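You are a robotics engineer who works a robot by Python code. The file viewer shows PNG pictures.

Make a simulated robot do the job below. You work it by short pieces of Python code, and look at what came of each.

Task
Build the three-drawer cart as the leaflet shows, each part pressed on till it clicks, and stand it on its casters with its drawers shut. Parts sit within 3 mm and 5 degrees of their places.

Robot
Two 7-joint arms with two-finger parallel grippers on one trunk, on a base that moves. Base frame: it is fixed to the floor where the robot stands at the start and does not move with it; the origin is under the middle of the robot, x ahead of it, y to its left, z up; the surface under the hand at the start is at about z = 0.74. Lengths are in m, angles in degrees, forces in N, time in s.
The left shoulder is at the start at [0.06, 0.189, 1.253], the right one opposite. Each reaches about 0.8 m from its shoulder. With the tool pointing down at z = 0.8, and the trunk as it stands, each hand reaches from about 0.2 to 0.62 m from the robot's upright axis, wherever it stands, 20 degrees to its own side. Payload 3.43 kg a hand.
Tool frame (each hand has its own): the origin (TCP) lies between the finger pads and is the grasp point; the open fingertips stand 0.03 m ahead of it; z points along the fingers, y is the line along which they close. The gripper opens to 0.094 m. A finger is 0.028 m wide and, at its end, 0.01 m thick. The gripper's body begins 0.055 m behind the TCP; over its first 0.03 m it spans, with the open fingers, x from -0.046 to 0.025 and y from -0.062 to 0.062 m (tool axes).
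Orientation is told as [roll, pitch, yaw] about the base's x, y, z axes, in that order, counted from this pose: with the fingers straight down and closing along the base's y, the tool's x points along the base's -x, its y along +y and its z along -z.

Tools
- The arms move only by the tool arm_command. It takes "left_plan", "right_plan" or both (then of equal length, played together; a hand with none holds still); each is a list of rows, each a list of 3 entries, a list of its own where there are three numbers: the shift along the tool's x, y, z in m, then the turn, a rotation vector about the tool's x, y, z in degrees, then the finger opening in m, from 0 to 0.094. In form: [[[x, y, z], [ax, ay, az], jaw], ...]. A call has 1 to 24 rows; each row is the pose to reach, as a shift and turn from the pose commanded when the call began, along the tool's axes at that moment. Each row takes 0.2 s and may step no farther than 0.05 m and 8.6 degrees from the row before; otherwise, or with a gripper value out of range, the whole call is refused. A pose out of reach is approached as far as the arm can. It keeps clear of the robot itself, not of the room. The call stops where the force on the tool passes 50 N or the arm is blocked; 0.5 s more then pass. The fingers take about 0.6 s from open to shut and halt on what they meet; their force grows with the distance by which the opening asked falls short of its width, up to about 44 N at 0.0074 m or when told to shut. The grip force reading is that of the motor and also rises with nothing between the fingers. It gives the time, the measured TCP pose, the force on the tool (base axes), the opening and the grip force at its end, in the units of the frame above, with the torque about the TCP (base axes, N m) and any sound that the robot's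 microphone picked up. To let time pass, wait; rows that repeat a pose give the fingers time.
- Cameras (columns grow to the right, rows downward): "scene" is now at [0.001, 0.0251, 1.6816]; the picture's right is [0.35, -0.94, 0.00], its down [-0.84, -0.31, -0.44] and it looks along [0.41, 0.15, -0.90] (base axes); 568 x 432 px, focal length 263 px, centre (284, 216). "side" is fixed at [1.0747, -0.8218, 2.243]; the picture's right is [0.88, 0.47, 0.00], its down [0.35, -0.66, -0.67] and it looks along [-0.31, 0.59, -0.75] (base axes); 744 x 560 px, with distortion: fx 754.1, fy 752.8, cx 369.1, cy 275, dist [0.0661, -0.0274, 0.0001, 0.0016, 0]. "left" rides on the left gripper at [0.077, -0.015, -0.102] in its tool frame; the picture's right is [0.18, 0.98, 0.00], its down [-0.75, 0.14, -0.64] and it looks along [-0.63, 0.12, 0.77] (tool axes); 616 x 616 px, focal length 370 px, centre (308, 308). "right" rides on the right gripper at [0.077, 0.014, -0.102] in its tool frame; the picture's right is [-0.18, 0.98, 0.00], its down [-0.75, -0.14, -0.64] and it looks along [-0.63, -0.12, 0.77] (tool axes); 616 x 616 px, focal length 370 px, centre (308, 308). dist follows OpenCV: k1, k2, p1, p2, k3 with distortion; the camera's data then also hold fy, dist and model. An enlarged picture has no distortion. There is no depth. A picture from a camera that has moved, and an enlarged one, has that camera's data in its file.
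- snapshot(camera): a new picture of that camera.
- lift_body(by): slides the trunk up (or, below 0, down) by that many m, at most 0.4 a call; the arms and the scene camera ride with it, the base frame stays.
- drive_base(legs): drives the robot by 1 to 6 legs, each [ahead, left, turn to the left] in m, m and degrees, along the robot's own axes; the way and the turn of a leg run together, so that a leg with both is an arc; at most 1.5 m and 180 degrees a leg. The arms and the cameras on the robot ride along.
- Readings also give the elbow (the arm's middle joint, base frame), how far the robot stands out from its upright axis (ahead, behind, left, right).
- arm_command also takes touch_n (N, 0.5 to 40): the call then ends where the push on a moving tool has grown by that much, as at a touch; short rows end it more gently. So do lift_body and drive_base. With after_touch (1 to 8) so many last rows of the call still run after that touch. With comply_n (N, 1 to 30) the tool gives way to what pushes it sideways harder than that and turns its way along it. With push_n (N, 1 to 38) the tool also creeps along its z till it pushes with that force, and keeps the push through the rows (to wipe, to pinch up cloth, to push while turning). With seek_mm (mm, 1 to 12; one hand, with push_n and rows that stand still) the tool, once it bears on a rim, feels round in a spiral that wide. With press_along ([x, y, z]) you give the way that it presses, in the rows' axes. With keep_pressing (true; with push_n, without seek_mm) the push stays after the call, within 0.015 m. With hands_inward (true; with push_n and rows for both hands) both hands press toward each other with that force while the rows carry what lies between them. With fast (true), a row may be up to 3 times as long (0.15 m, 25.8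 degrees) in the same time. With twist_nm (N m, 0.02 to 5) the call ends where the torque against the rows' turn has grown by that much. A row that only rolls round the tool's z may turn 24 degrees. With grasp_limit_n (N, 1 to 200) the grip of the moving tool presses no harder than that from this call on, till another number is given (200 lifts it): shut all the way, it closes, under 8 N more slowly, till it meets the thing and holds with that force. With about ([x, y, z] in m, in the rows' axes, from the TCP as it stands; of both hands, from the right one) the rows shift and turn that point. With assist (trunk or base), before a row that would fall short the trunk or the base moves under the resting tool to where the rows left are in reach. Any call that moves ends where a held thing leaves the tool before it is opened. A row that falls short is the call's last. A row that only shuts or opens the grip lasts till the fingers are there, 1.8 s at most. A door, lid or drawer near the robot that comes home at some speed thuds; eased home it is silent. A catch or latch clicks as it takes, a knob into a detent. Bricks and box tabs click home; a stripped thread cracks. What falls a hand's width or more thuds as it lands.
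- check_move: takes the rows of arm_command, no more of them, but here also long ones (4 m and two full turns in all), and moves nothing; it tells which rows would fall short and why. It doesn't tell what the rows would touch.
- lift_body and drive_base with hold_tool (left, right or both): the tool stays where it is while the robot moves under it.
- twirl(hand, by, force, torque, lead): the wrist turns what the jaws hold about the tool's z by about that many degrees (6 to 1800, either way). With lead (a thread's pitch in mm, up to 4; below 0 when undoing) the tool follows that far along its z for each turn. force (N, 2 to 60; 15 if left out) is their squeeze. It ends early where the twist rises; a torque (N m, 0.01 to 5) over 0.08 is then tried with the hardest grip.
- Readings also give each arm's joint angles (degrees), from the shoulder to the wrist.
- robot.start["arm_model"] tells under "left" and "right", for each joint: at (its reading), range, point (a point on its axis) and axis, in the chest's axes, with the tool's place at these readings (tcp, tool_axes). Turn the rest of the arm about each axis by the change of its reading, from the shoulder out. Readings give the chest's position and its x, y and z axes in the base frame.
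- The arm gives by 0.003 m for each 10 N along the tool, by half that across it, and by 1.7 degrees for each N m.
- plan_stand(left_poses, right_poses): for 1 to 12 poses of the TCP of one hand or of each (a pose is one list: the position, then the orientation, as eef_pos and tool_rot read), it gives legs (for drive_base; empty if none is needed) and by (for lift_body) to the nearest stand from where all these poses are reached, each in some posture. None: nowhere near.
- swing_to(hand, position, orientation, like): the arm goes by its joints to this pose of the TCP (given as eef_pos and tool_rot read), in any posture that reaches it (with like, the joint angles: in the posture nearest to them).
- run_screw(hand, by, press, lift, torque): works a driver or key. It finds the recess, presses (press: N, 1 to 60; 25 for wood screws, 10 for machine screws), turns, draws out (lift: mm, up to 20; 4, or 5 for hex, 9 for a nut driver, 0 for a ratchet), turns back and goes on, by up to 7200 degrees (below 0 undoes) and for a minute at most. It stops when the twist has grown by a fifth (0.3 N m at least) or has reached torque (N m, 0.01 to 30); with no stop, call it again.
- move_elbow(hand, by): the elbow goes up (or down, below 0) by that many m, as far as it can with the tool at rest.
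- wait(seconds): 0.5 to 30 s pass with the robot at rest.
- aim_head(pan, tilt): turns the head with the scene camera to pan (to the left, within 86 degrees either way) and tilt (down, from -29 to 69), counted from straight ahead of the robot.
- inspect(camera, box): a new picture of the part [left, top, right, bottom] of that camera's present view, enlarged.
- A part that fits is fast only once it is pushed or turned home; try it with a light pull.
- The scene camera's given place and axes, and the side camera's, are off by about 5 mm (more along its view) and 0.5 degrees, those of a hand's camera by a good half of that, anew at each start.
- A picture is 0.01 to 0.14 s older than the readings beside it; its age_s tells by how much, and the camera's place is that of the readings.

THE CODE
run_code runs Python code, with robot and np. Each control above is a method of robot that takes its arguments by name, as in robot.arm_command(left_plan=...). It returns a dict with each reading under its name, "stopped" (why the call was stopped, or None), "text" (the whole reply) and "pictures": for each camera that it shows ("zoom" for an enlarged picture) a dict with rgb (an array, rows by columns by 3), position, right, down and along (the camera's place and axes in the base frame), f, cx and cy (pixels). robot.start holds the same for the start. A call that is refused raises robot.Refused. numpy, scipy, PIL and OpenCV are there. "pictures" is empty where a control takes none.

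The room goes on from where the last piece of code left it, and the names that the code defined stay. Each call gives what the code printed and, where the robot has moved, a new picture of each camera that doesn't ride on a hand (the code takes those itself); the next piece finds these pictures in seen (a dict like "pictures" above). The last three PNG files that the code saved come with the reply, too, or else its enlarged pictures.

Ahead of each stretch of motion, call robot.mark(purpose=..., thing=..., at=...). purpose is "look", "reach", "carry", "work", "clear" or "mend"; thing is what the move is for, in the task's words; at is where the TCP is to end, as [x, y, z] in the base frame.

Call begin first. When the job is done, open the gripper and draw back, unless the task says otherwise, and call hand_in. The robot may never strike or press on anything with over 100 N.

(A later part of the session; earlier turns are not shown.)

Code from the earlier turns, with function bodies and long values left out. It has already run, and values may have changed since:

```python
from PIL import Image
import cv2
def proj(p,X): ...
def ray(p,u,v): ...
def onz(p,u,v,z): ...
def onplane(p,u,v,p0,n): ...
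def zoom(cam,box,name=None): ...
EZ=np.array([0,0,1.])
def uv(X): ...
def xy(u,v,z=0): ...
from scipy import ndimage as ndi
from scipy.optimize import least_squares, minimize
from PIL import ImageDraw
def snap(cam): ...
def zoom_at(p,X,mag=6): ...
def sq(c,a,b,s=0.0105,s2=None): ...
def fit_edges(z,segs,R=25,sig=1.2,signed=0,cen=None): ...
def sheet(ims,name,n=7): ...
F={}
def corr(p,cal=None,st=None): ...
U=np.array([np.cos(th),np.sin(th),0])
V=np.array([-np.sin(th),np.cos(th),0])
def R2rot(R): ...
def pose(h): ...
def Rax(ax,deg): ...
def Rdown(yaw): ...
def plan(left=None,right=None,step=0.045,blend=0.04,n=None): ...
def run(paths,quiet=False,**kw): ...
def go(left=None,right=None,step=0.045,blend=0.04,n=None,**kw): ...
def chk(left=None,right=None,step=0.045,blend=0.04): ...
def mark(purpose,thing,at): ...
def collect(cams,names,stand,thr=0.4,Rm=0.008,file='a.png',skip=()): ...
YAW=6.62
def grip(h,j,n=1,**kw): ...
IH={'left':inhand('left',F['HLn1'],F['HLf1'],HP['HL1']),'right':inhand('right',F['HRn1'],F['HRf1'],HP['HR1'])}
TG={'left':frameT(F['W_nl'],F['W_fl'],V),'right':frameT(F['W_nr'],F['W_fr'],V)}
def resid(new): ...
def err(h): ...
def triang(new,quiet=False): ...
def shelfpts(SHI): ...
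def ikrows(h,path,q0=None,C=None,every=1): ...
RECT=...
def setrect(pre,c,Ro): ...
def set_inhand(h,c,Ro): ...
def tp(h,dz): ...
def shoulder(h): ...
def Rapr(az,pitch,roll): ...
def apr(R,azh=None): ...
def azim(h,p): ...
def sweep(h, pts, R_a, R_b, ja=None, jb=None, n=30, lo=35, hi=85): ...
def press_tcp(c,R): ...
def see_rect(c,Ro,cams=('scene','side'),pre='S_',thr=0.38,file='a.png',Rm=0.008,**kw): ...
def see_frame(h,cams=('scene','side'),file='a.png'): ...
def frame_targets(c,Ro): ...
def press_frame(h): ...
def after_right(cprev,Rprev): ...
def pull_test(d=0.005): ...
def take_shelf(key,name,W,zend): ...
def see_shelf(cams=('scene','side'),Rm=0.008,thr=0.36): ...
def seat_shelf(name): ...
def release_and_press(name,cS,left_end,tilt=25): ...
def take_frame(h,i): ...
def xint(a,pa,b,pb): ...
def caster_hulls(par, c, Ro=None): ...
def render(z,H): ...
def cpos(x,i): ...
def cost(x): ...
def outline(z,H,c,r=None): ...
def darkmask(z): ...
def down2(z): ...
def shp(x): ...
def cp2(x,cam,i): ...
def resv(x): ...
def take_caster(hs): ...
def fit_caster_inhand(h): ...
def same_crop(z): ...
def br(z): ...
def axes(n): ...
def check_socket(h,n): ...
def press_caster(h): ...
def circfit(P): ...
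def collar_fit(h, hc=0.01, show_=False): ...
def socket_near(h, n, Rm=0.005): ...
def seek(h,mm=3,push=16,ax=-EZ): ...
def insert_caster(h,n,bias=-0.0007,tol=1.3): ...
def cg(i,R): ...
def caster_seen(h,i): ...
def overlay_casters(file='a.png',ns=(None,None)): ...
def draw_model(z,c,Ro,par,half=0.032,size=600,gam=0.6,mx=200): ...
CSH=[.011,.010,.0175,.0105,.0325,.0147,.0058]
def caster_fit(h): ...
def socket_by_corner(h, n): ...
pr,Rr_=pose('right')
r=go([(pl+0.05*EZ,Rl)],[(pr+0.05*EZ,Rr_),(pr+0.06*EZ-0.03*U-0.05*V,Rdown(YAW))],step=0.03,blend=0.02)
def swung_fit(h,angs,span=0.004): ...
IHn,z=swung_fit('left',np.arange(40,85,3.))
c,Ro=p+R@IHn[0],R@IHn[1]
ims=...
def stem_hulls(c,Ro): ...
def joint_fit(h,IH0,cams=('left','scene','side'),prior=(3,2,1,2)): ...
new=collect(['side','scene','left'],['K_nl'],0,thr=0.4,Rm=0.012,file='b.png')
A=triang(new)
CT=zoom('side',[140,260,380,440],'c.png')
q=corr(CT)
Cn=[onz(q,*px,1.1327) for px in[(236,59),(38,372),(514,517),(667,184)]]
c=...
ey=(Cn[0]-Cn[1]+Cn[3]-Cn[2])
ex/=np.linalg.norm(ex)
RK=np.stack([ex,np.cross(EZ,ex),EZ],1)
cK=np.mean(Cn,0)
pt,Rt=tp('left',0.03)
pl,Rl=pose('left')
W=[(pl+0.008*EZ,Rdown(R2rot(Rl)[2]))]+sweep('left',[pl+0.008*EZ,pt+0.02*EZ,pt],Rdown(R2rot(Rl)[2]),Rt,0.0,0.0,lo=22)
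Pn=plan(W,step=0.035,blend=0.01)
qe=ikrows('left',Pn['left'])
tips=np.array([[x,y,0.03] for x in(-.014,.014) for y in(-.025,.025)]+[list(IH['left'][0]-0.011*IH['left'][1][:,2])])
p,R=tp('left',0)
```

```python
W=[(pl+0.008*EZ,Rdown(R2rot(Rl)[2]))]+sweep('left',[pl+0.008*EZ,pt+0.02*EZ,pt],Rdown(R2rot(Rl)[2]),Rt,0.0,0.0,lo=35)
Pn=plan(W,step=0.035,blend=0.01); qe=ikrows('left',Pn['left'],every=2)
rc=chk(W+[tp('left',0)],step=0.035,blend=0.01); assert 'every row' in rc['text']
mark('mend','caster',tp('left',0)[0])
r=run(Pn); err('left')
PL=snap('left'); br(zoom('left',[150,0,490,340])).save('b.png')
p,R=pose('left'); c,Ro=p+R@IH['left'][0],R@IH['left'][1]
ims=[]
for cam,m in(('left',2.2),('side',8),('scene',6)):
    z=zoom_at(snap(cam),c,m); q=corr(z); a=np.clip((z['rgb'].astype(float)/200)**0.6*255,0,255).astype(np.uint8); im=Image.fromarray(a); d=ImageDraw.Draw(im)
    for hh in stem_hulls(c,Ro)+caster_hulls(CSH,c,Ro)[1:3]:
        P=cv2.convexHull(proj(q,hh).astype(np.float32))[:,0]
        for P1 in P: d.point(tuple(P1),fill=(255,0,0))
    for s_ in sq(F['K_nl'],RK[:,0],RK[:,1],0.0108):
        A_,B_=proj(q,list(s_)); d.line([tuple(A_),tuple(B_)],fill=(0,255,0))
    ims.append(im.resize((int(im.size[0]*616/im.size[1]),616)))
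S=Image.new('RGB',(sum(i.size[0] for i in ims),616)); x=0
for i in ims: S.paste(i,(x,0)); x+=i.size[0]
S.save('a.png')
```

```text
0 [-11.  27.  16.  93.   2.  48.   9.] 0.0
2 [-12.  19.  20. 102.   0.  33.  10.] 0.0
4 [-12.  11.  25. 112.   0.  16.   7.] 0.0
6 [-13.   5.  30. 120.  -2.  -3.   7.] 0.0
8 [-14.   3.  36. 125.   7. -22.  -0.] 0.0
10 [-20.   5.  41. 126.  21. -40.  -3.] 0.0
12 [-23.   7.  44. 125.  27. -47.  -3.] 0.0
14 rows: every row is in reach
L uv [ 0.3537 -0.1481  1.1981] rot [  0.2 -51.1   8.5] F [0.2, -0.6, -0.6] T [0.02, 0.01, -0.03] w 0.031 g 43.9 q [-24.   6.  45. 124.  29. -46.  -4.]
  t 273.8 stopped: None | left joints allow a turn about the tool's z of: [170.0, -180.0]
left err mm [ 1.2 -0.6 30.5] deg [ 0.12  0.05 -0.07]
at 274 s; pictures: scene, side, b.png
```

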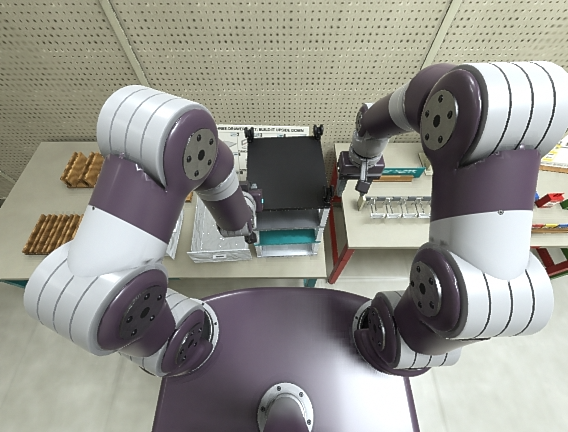

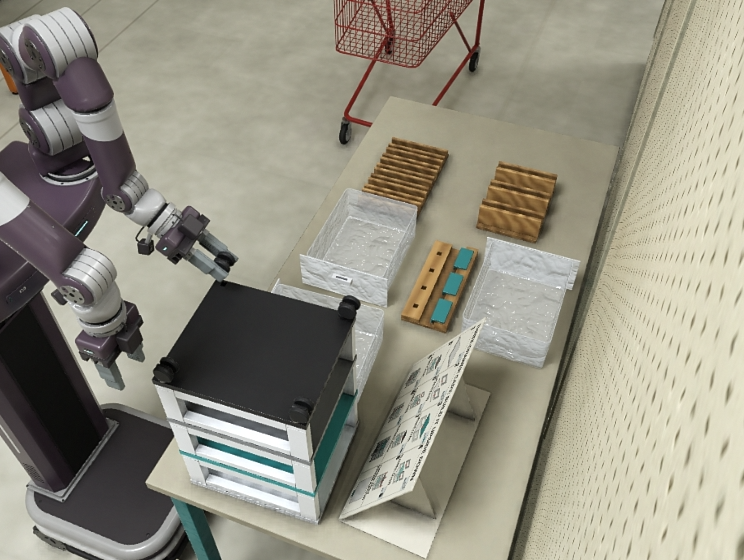

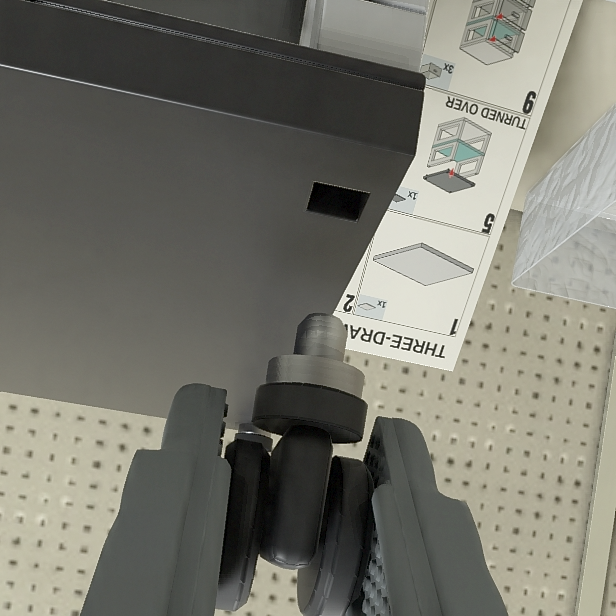

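View /workdir/runs/start0/a.png

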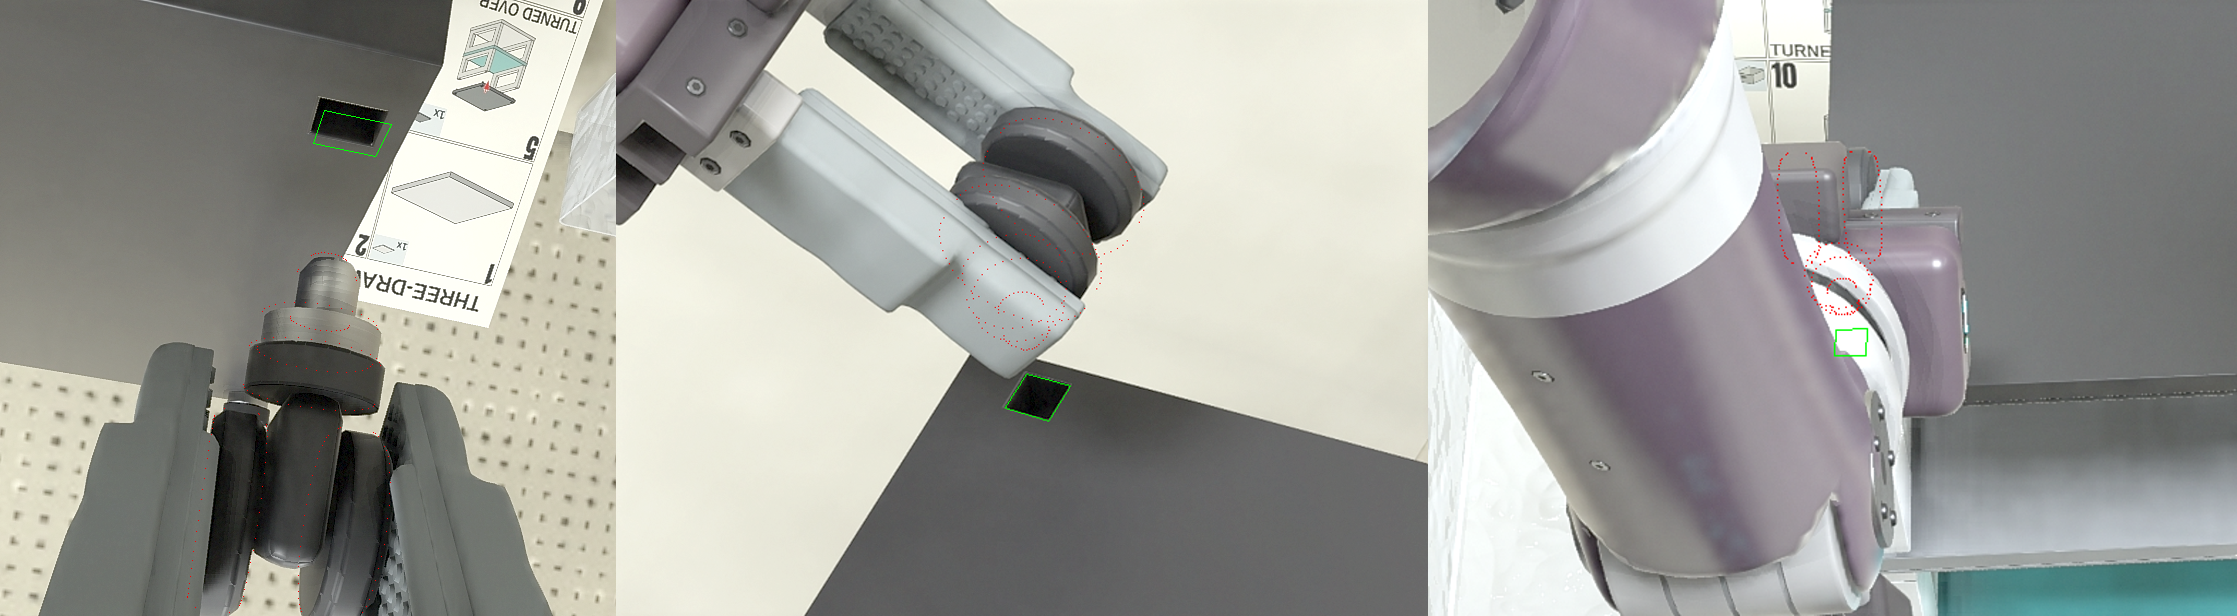

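```python
def true_offset(file='a.png'):
    h='left'; p,R=pose(h); X=F['K_nl']
    # swing of the caster in the hand, from its own camera
    c0,Ro0=IH[h]; ax0=c0+Ro0@np.array([CSH[3],0,CSH[4]]); z=zoom_at(snap(h),p+R@c0,3); q=corr(z)
    G=np.sqrt(ndi.gaussian_gradient_magnitude(np.log(z['rgb'].astype(float).mean(2)+10),1.4))
    def cont(q,G,HH):
        m=np.zeros(G.shape,np.uint8)
        for hh in HH: cv2.fillConvexPoly(m,cv2.convexHull(((proj(q,hh)-0.5)*16).astype(np.int32)),255,cv2.LINE_8,4)
        C=np.vstack([k[:,0] for k in cv2.findContours(m,cv2.RETR_EXTERNAL,cv2.CHAIN_APPROX_NONE)[0]]); return G[C[:,1],C[:,0]].mean()
    def posed(a): Ro=Rax([0,1,0],a)@Ro0; return ax0-Ro@np.array([CSH[3],0,CSH[4]]),Ro
    def sc(a): c,Ro=posed(a); H=stem_hulls(p+R@c,R@Ro); return cont(q,G,H)+cont(q,G,H[1:])+cont(q,G,H[2:])
    a=max((sc(a),a) for a in np.arange(-6,6.1,0.3))[1]; IH[h]=posed(a); c,Ro=p+R@IH[h][0],R@IH[h][1]
    zs=zoom_at(snap(h),X,4); qs=corr(zs); D,s=fit_edges(qs,sq(X,RK[:,0],RK[:,1],0.0108),R=45,sig=1.6,signed=1,cen=X); px=proj(qs,X)[0]+D
    z2=zoom_at(snap('side'),c+0.02*EZ,9); q2=corr(z2); G2=np.sqrt(ndi.gaussian_gradient_magnitude(np.log(z2['rgb'].astype(float).mean(2)+10),1.4))
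    Wh=caster_hulls(CSH,c,Ro)[1:3]; b=max((cont(q2,G2,[w+dx*q2['right']+dy*q2['down'] for w in Wh]),dx,dy) for dx in np.arange(-.004,.0041,.0003) for dy in np.arange(-.004,.0041,.0003))
    o,d=ray(qs,*px); M=np.eye(3)-np.outer(d,d)
    dl=np.linalg.lstsq(np.vstack([M,q2['right'],q2['down']]),np.r_[M@(X-o),b[1],b[2]],rcond=None); de=dl[0]
    tip=c+de-0.0102*Ro[:,2]
    print('swing',round(a,1),'stem lean u,v deg',np.round(np.degrees(-uv(Ro[:,2])[:2]),1),'socket score',round(s,2),'hand offset mm',np.round(uv(de)*1000,1),'res',np.round(np.sqrt(dl[1])*1000,2),'TIP - socket mm',np.round(uv(tip-X)*1000,1))
    i1=Image.fromarray(np.clip((zs['rgb'].astype(float)/200)**0.6*255,0,255).astype(np.uint8)); dr=ImageDraw.Draw(i1)
    for s_ in sq(X-de,RK[:,0],RK[:,1],0.0108):
        A_,B_=proj(qs,list(s_)); dr.line([tuple(A_),tuple(B_)],fill=(0,255,0))
    sheet([i1,outline(z,stem_hulls(c,Ro),c).resize((616,616)),outline(z2,[w+de for w in Wh],c+0.02*EZ).resize((616,616))],file)
    return tip-X
e=true_offset('b.png')
p,R=pose('left')
assert np.abs(e[:2]).max()<0.005
r=run({'left':[(p-e*np.array([1,1,0])-(e[2]-0.003)*k*EZ,R,0.0) for k in(0.6,1.0)]})
e=true_offset()
```

```text
swing 4.2 stem lean u,v deg [-4.2 -0. ] socket score 0.46 hand offset mm [-1.1  0.7  2.5] res [0.11] TIP - socket mm [-3.   0.1 23.7]
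L uv [ 0.3562 -0.1483  1.1772] rot [  0.1 -51.1   8.6] F [-0.6, -0.8, 0.2] T [0.0, 0.01, 0.0] w 0.031 g 43.9 q [-24.   9.  47. 121.  27. -49.  -1.]
  t 274.6 stopped: None | left joints allow a turn about the tool's z of: [170.0, -180.0]
swing 5.7 stem lean u,v deg [-9.9 -0.3] socket score 0.38 hand offset mm [0.3 0.3 1.3] res [0.53] TIP - socket mm [-3.2 -0.8  3.2]
at 275 s; pictures: scene, side, b.png, a.png
```

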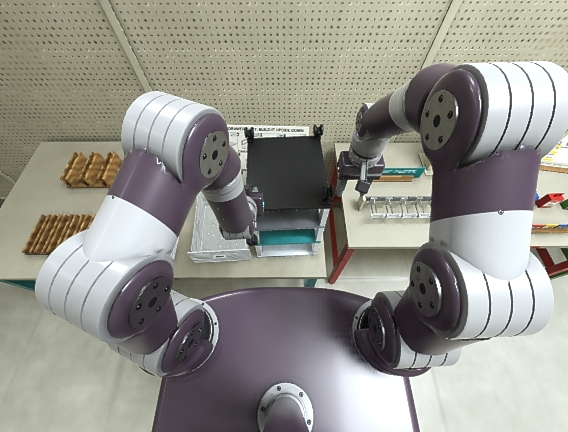

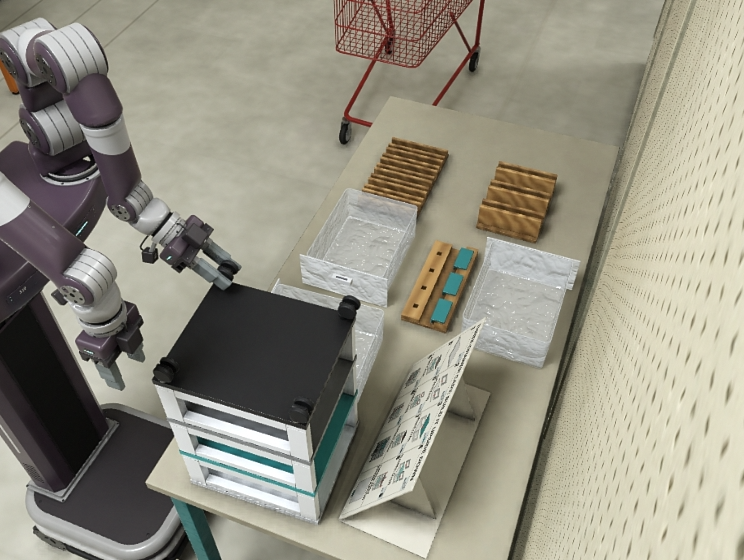

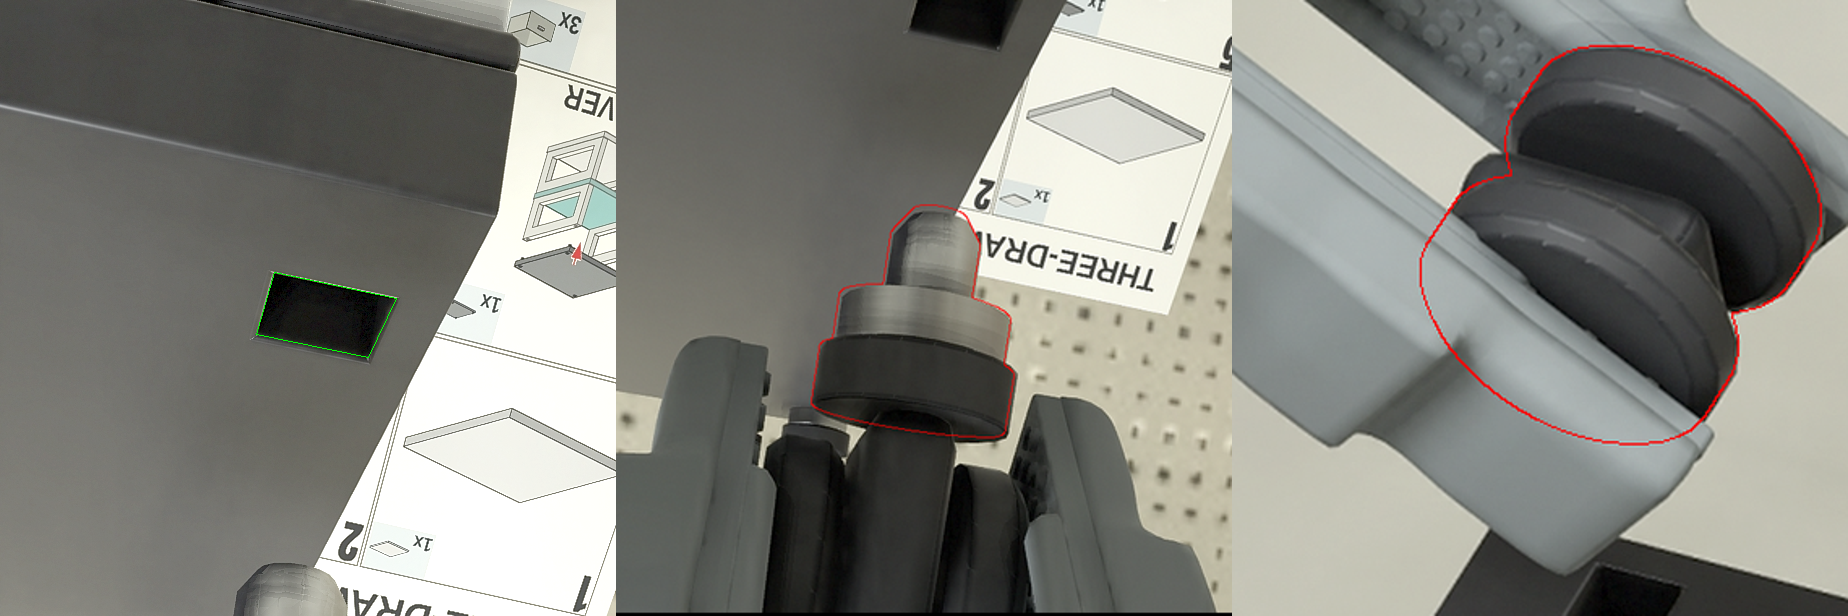

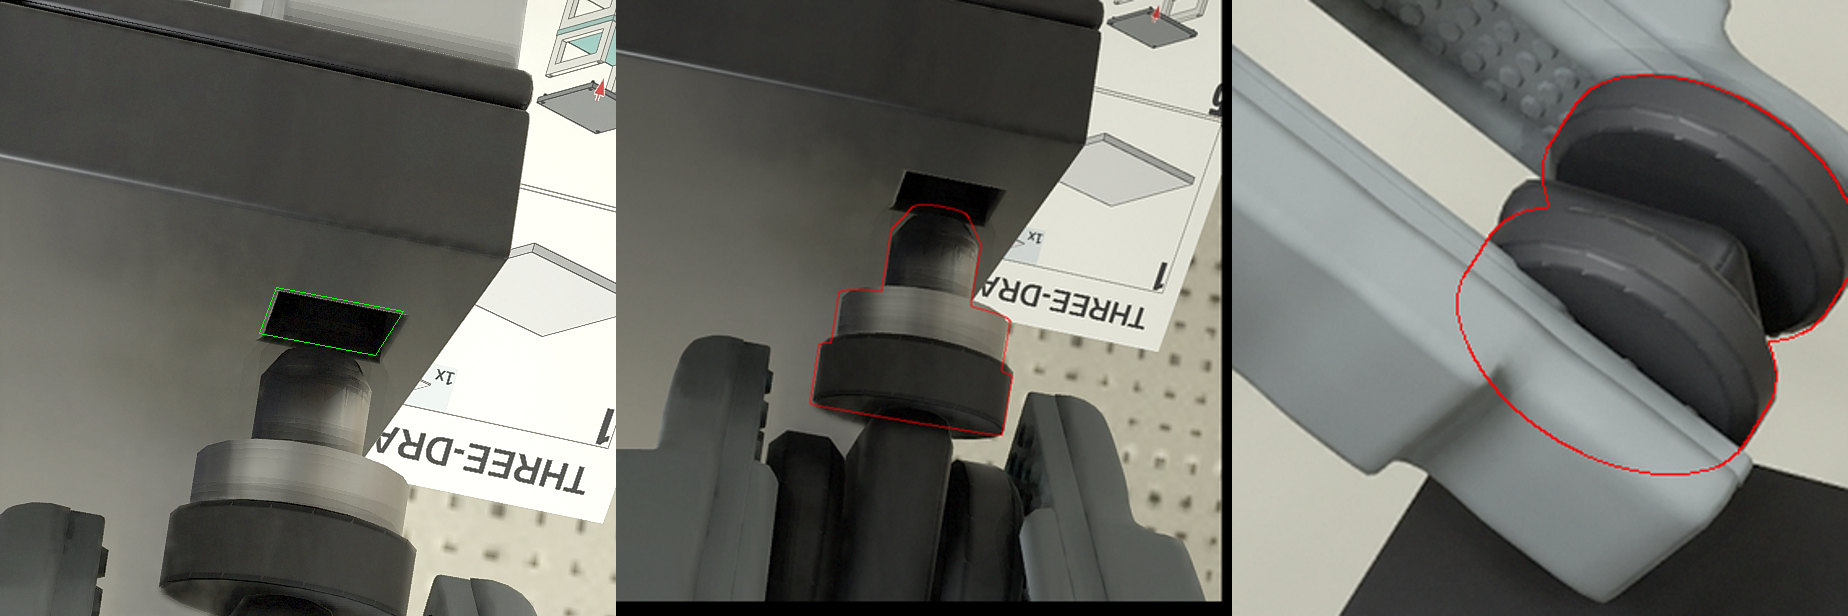

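```python
p,R=pose('left'); c0,Ro0=IH['left']; ax0=c0+Ro0@np.array([CSH[3],0,CSH[4]]); Ro=Rax([0,1,0],-9.9)@Ro0; IH['left']=(ax0-Ro@np.array([CSH[3],0,CSH[4]]),Ro)
c,Ro=p+R@IH['left'][0],R@IH['left'][1]
ZC=zoom_at(snap('left'),c+0.002*EZ,4.2); Image.fromarray(np.clip((ZC['rgb'].astype(float)/110)**0.7*255,0,255).astype(np.uint8)).resize((1232,1232),Image.BICUBIC).save('a.png')
Ps=snap('side'); Z1=zoom_at(Ps,c+0.033*EZ+0.008*U,14); Z2=zoom_at(Ps,cK+RK@RECT['fl']+0.033*EZ+0.008*U,14)
f_=lambda z:Image.fromarray(np.clip((z['rgb'].astype(float)/140)**0.7*255,0,255).astype(np.uint8))
sheet([f_(Z1),f_(Z2)],'b.png')
```

```text
at 275 s; pictures: a.png, b.png
```

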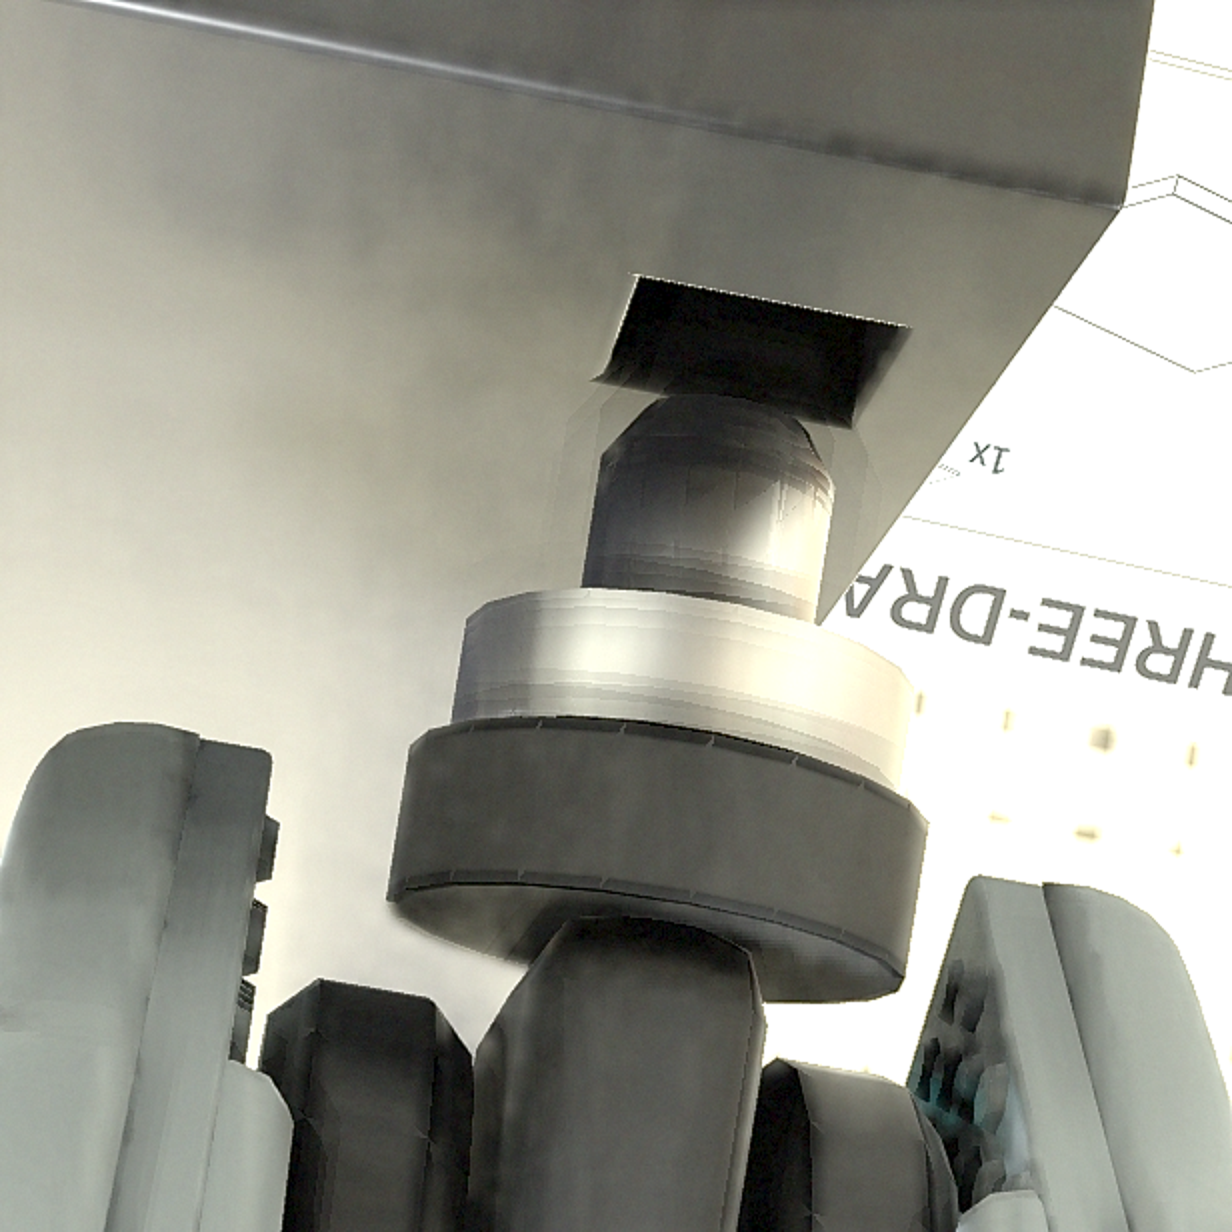

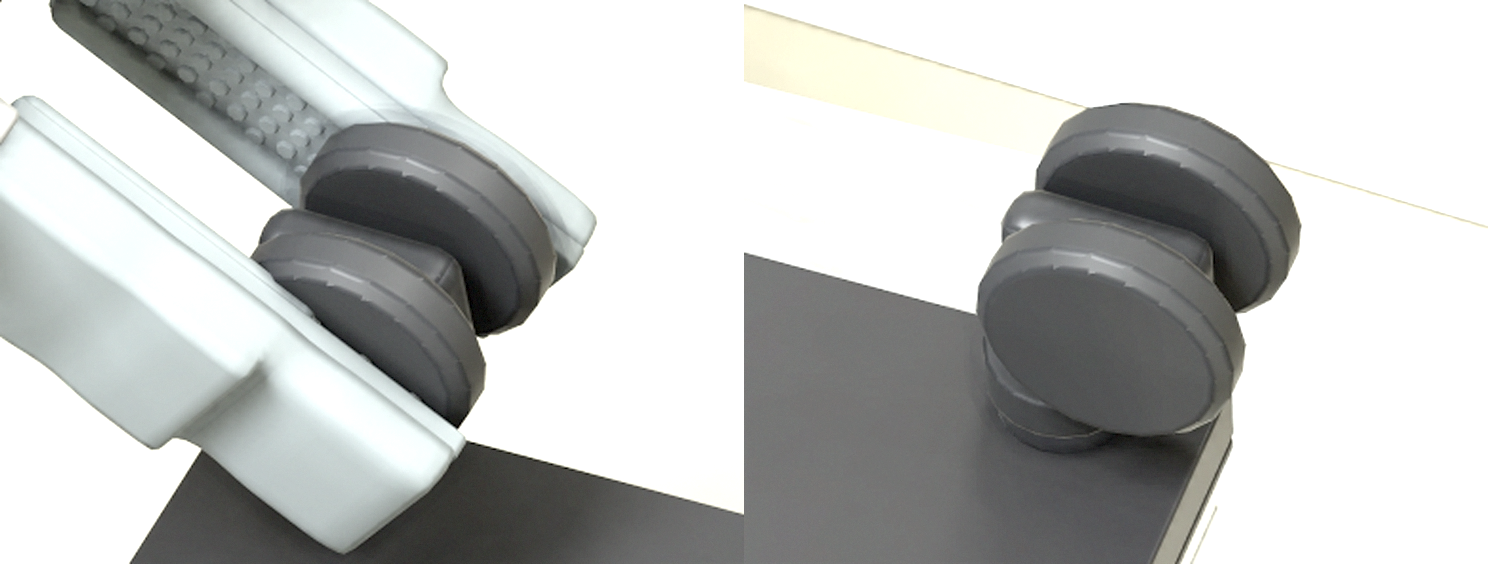

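```python
q=corr(ZC)
top=np.array([(388,901),(445,883),(522,881),(603,889),(690,902),(773,922),(845,947),(902,980),(880,997),(820,1002),(770,999),(520,963),(460,944),(410,922)])/2
low=np.array([(409,746),(470,722),(540,717),(627,720),(715,733),(800,755),(868,782),(928,826)])/2
met=np.array([(467,617),(510,596),(590,588),(690,592),(790,614),(870,648),(915,688)])/2
def dist_to(P,C):
    return np.array([np.min(np.linalg.norm(C-k,axis=1)) for k in P])
t=np.linspace(0,2*np.pi,1500)
def rs(x):
    Ro_=Rax(R[:,1],x[0])@Ro; c_=c+x[1:4]/1000@Ro.T; out=[]
    for P,r_,zz in((top,x[4]/1000-0.0002,0.012),(low,x[4]/1000,0.0058),(met,0.0094,0.0)):
        out.append(dist_to(P,proj(q,c_+np.stack([r_*np.cos(t),r_*np.sin(t),zz+0*t],1)@Ro_.T)))
    return np.r_[np.concatenate(out),(x[4]-11)/0.05,x[1]/3]
s=least_squares(rs,np.array([0,0,0,0,11.]),diff_step=None,x_scale=1,jac='3-point',loss='soft_l1'); 
s2=minimize(lambda x:(np.minimum(rs(x),4)**2).sum(),s.x,method='Nelder-Mead',options=dict(xatol=.01,fatol=.01,maxfev=3000,initial_simplex=s.x+np.vstack([np.zeros(5),np.diag([2,1,.5,.5,.05])])))
print(s.x,s2.x,np.round(rs(s2.x),1))
Ro_=Rax(R[:,1],s2.x[0])@Ro; print('lean from collar',np.degrees(-uv(Ro_[:,2])[:2]))
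for z,P,cc in((Z1,[(300,211),(432,247)],c),(Z2,[(1040-744,193),(1190-744,233)],cK+RK@RECT['fl'])):
    A_,B_=[onplane(corr(z),*k,cc+0.003*RK[:,1],RK[:,1]) for k in P]; d=B_-A_; print('fork top slope deg',np.degrees(np.arctan2(d[2],d@RK[:,0])).round(1))
sk=np.array([onz(q,a/2,b/2,1.1327+0.0013) for a,b in[(634,273),(912,326),(853,429),(594,380)]]); print('socket seen (own cam)',uv(sk.mean(0)),np.linalg.norm(sk[0]-sk[1]),np.linalg.norm(sk[1]-sk[2]))
sk=np.array([onz(q,a/2,b/2,1.1327-0.0013) for a,b in[(634,273),(912,326),(853,429),(594,380)]]); print('socket seen (own cam)',uv(sk.mean(0)),np.linalg.norm(sk[0]-sk[1]),np.linalg.norm(sk[1]-sk[2]))
print('tip model',uv(c-0.0102*Ro[:,2]),'tip by collar fit',uv(c+s2.x[1:4]/1000@Ro.T-0.0102*Ro_[:,2]),'socket',uv(F['K_nl']))
```

```text
[ 0.5776 -2.4292  0.3755  1.8705 11.0188] [ 0.4537 -2.4142  0.3874  1.8649 11.0355] [ 0.7  0.2  0.2  0.7  1.2  2.6  4.3  0.5  2.   1.2  0.2  0.5  1.4  1.8  0.2  1.4  2.   2.9  2.5  1.   1.1  1.2  0.4  1.3  1.1  0.4  0.5  2.3  1.9  0.7 -0.8]
lean from collar [-0.5055  0.0443]
fork top slope deg -0.2
fork top slope deg 0.4
socket seen (own cam) [ 0.3482 -0.1488  1.134 ] 0.010721749580069447 0.011599512023382785
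socket seen (own cam) [ 0.355  -0.1476  1.1314] 0.011317393739951392 0.01224392005983346
tip model [ 0.3578 -0.1486  1.1321] tip by collar fit [ 0.3553 -0.1483  1.134 ] socket [ 0.3542 -0.1478  1.1327]
at 275 s; pictures: none, as the robot has not moved
```

```python
def cont(q,G,HH):
    m=np.zeros(G.shape,np.uint8)
    for hh in HH: cv2.fillConvexPoly(m,cv2.convexHull(((proj(q,hh)-0.5)*16).astype(np.int32)),255,cv2.LINE_8,4)
    C=np.vstack([k[:,0] for k in cv2.findContours(m,cv2.RETR_EXTERNAL,cv2.CHAIN_APPROX_NONE)[0]]); return G[C[:,1],C[:,0]].mean()
def wheel_side(c,Ro):
    z2=zoom_at(Ps,c+0.02*EZ,9); q2=corr(z2); G2=np.sqrt(ndi.gaussian_gradient_magnitude(np.log(z2['rgb'].astype(float).mean(2)+10),1.4))
    Wh=caster_hulls(CSH,c,Ro)[1:3]; b=max((cont(q2,G2,[w+dx*RK[:,0]+dz*EZ for w in Wh]),dx,dz) for dx in np.arange(-.004,.0041,.0003) for dz in np.arange(-.004,.0041,.0003))
    return np.round(np.array(b[1:])*1000,1),outline(z2,[w+b[1]*RK[:,0]+b[2]*EZ for w in Wh],c+0.03*EZ)
# cart pose from the free socket and the two sharp right-hand corners
ex=(Cn[2]-Cn[1])/np.linalg.norm(Cn[2]-Cn[1]); ey=(Cn[0]-Cn[1])/np.linalg.norm(Cn[0]-Cn[1]); print(np.degrees(np.arctan2(ex[1],ex[0])),np.degrees(np.arctan2(ey[1],ey[0]))-90)
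ex=ex+np.cross(ey,EZ); ex/=np.linalg.norm(ex); RK=np.stack([ex,np.cross(EZ,ex),EZ],1); cK=F['K_nl']-RK@RECT['nl']; print(uv(cK))
ims=[]
for k in('nr','fr','fl'):
    d,im=wheel_side(cK+RK@RECT[k],RK); ims.append(im); print(k,d)
d,im=wheel_side(F['K_nl']+0.0112*EZ-0.0006*V+0.003*U,RK); ims.append(im); print('held, against socket + (3,-0.6,11.2):',d)
sheet(ims,'a.png',4)
```

```text
9.198737622820083 9.163469358658674
[ 0.4842 -0.257   1.1327]
nr [-0.4 -1.3]
fr [-0.1 -0.7]
fl [-0.1 -0.7]
held, against socket + (3,-0.6,11.2): [1.4 0.2]
at 275 s; pictures: a.png
```

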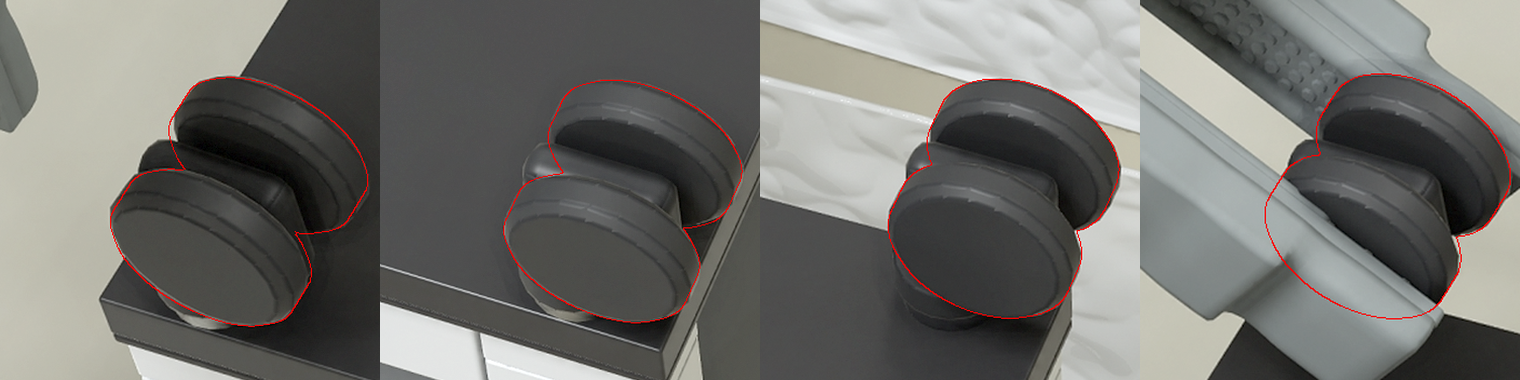

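```python
p,R=pose('left')
r=run({'left':[(p-0.0039*RK[:,0]+0.0005*RK[:,1]+0.0003*EZ,R,0.0)]})
Ps=snap('side'); d,im=wheel_side(F['K_nl']+0.012*EZ,RK); print('held vs socket + 12 mm',d)
ZC=zoom_at(snap('left'),F['K_nl']+0.008*EZ,4.2); i1=Image.fromarray(np.clip((ZC['rgb'].astype(float)/110)**0.7*255,0,255).astype(np.uint8))
ims=[i1]
if abs(d[0])<1.6:
    p,R=pose('left'); mark('work','caster',p-0.012*EZ)
    r=run({'left':[(p-k*EZ,R,0.0) for k in(0.002,0.004,0.006,0.008,0.010)]},touch_n=3); print('sank',(p-pose('left')[0])[2])
    ZC=zoom_at(snap('left'),F['K_nl']+0.008*EZ,4.2); ims.append(Image.fromarray(np.clip((ZC['rgb'].astype(float)/110)**0.7*255,0,255).astype(np.uint8)))
sheet(ims,'a.png')
```

```text
L uv [ 0.3507 -0.1465  1.1773] rot [  0.2 -51.    8.7] F [0.5, 0.5, -0.2] T [0.01, 0.0, 0.02] w 0.031 g 43.8 q [-24.   9.  48. 122.  27. -50.  -1.]
  t 275.4 stopped: None | left joints allow a turn about the tool's z of: [170.0, -180.0]
held vs socket + 12 mm [-0.7  1.1]
L uv [ 0.3523 -0.1463  1.1752] rot [  0.1 -51.1   8.6] F [0.0, -0.5, -0.1] T [-0.01, 0.01, 0.0] w 0.031 g 44.2 q [-24.   9.  48. 121.  27. -50.  -1.]
  t 276.6 stopped: stopped in row 3 (left hand): the force on the tool changed by as much as was asked; the commanded pose now lies on the row's line, as far along as the tool got | left joints allow a turn about the tool's z of: [170.0, -180.0] | stopped in row 3 (left hand): the force on the tool changed by as much as was asked; the commanded pose now lies on the row's line, as far along as the tool got
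sank 0.0020999999999999908
at 277 s; pictures: scene, side, a.png
```

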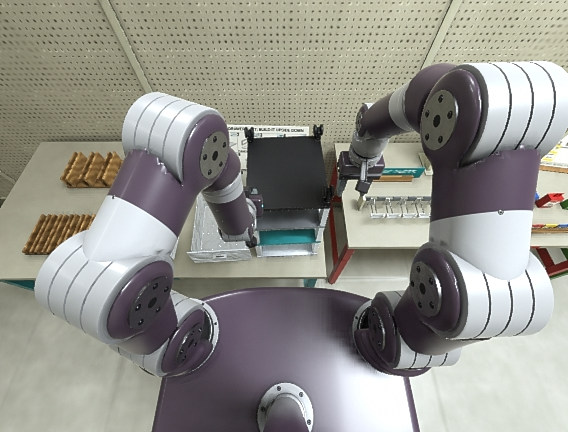

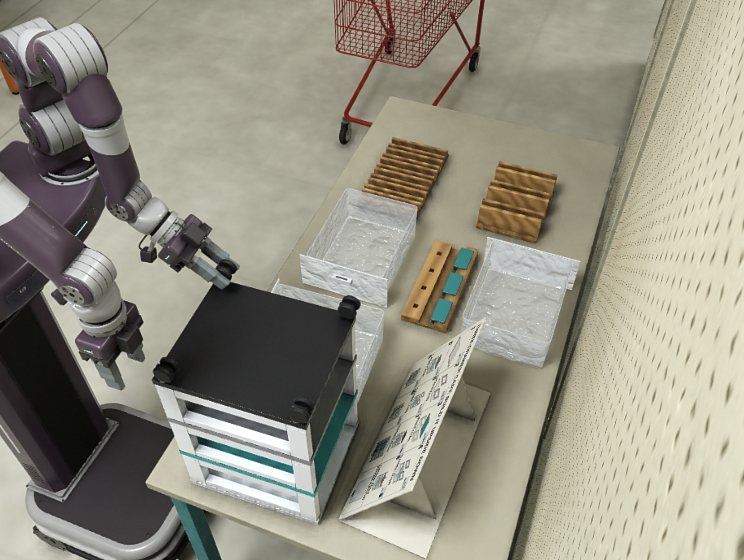

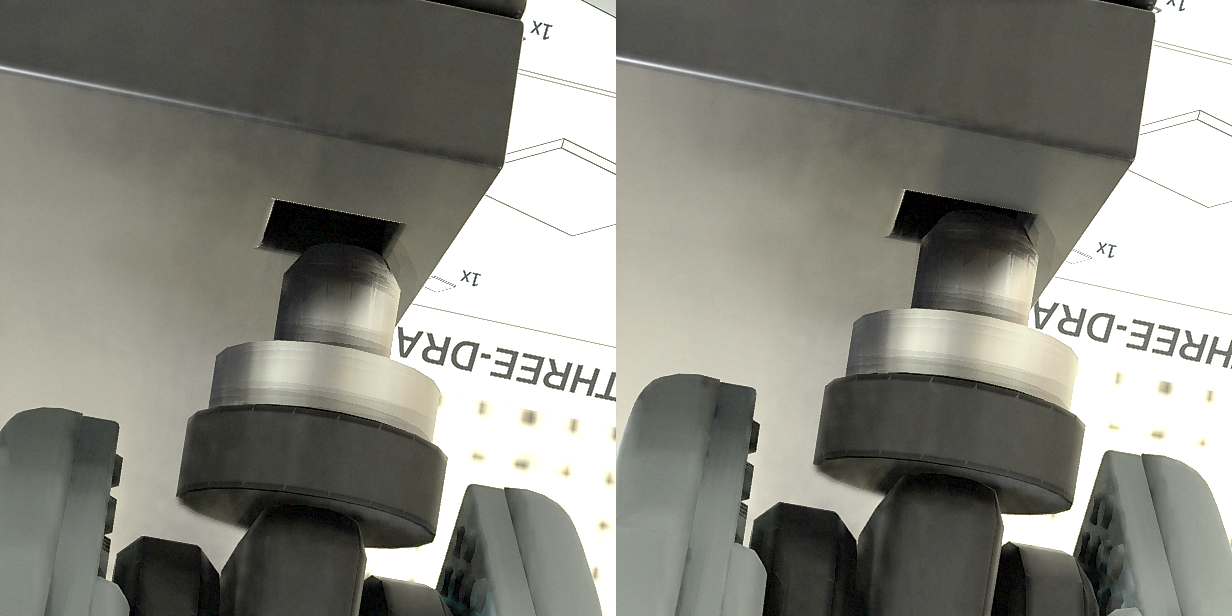

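```python
p,R=pose('left'); dv=-0.0016*RK[:,1]
r=run({'left':[(p+dv,R,0.0)]+[(p+dv-k*EZ,R,0.0) for k in(0.002,0.004,0.006,0.008)]},touch_n=4); print('sank',(p-pose('left')[0])[2])
ZC=zoom_at(snap('left'),F['K_nl']+0.008*EZ,4.2); Image.fromarray(np.clip((ZC['rgb'].astype(float)/110)**0.7*255,0,255).astype(np.uint8)).save('a.png')
```

```text
L uv [ 0.3499 -0.149   1.1757] rot [  0.1 -51.1   8.6] F [0.2, 0.5, 1.1] T [-0.02, 0.01, -0.01] w 0.031 g 43.6 q [-24.   9.  48. 121.  27. -50.  -1.]
  t 277.9 stopped: stopped in row 4 (left hand): the force on the tool changed by as much as was asked; the commanded pose now lies on the row's line, as far along as the tool got | left joints allow a turn about the tool's z of: [170.0, -180.0] | stopped in row 4 (left hand): the force on the tool changed by as much as was asked; the commanded pose now lies on the row's line, as far along as the tool got
sank -0.0004999999999999449
at 278 s; pictures: scene, side, a.png
```

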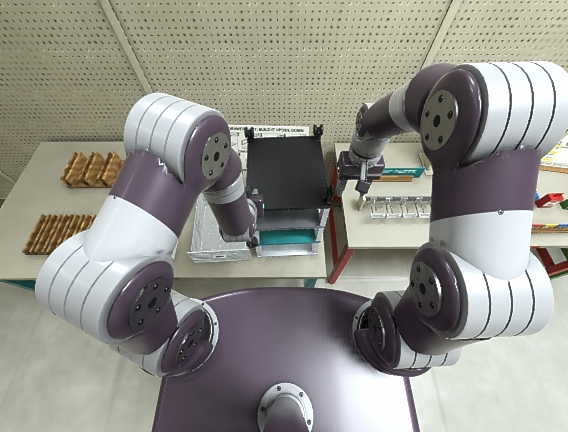

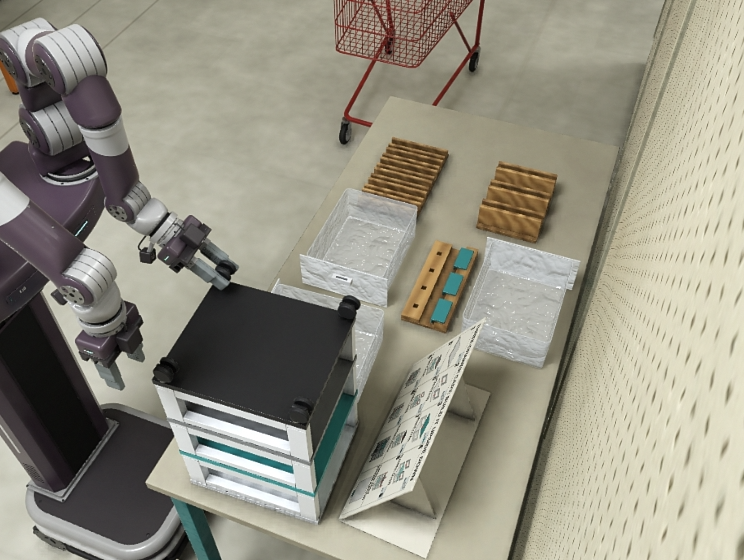

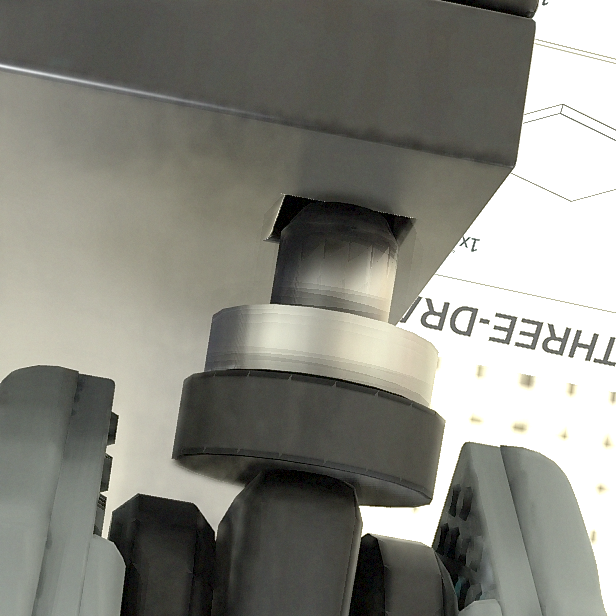

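```python
p,R=pose('left'); du_=0.0026*RK[:,0]
r=run({'left':[(p+du_+0.001*EZ,R,0.0)]+[(p+du_-k*EZ,R,0.0) for k in(0.001,0.003,0.005,0.007,0.009)]},touch_n=4); print('sank',(p-pose('left')[0])[2])
ZC=zoom_at(snap('left'),F['K_nl']+0.008*EZ,4.2); Image.fromarray(np.clip((ZC['rgb'].astype(float)/110)**0.7*255,0,255).astype(np.uint8)).save('a.png')
```

```text
L uv [ 0.3532 -0.1486  1.166 ] rot [  0.1 -51.1   8.6] F [0.3, -0.3, 1.3] T [-0.04, -0.03, -0.01] w 0.031 g 43.8 q [-24.  11.  49. 120.  26. -51.  -0.]
  t 279.5 stopped: None | left joints allow a turn about the tool's z of: [170.0, -180.0]
sank 0.009700000000000042
at 279 s; pictures: scene, side, a.png
```

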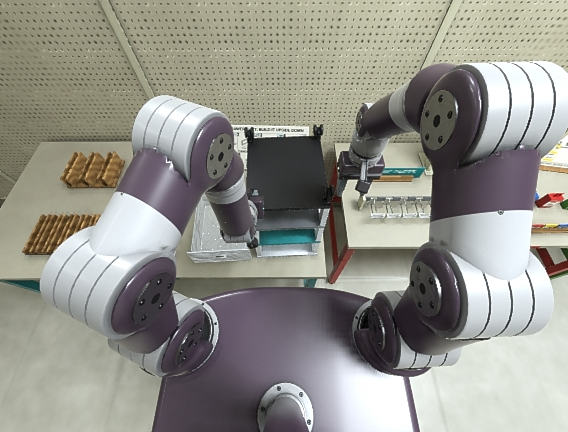

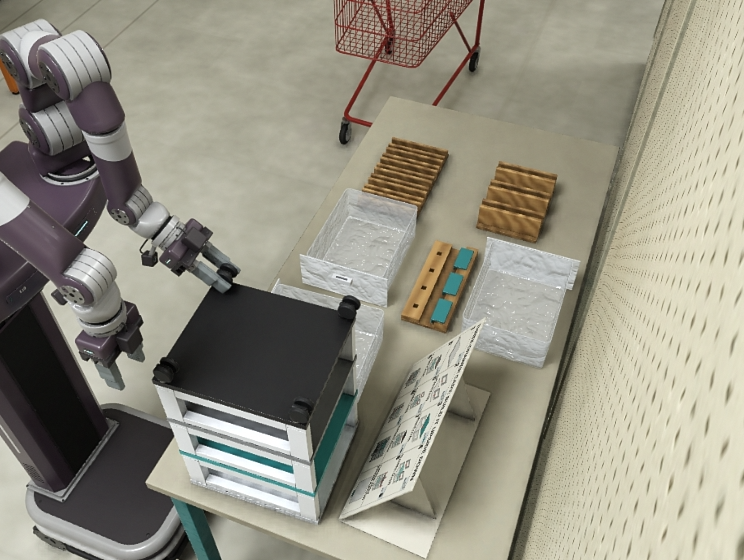

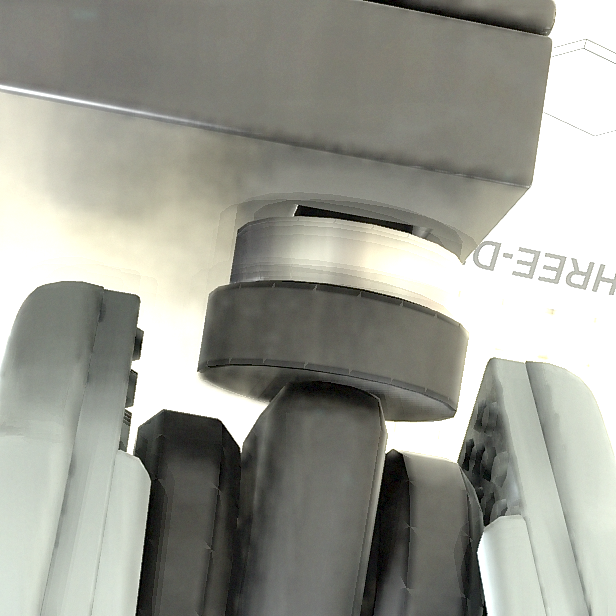

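```python
p,R=pose('left')
r=run({'left':[(p-k*EZ-0.15*k*U,R,0.0) for k in(0.003,0.006,0.009,0.012,0.015)]},touch_n=16); print('sank',(p-pose('left')[0])[2])
ZC=zoom_at(snap('left'),F['K_nl']+0.008*EZ,4.2); Image.fromarray(np.clip((ZC['rgb'].astype(float)/160)**0.7*255,0,255).astype(np.uint8)).save('a.png')
CB=zoom('side',[0,130,150,330],'b.png');CB['cam']='side'
CHh=snap('scene')
```

```text
L uv [ 0.3516 -0.1471  1.1652] rot [ -0.4 -51.9   9. ] F [-0.1, 0.4, 3.1] T [0.07, -0.05, 0.01] w 0.031 g 43.3 q [-24.  11.  50. 119.  26. -52.   0.]
  t 280.8 stopped: stopped in row 4 (left hand): the force on the tool changed by as much as was asked; the commanded pose now lies on the row's line, as far along as the tool got | left joints allow a turn about the tool's z of: [170.0, -180.0] | heard: snap | stopped in row 4 (left hand): the force on the tool changed by as much as was asked; the commanded pose now lies on the row's line, as far along as the tool got
sank 0.0007999999999999119
at 281 s; pictures: scene, side, a.png, b.png
```

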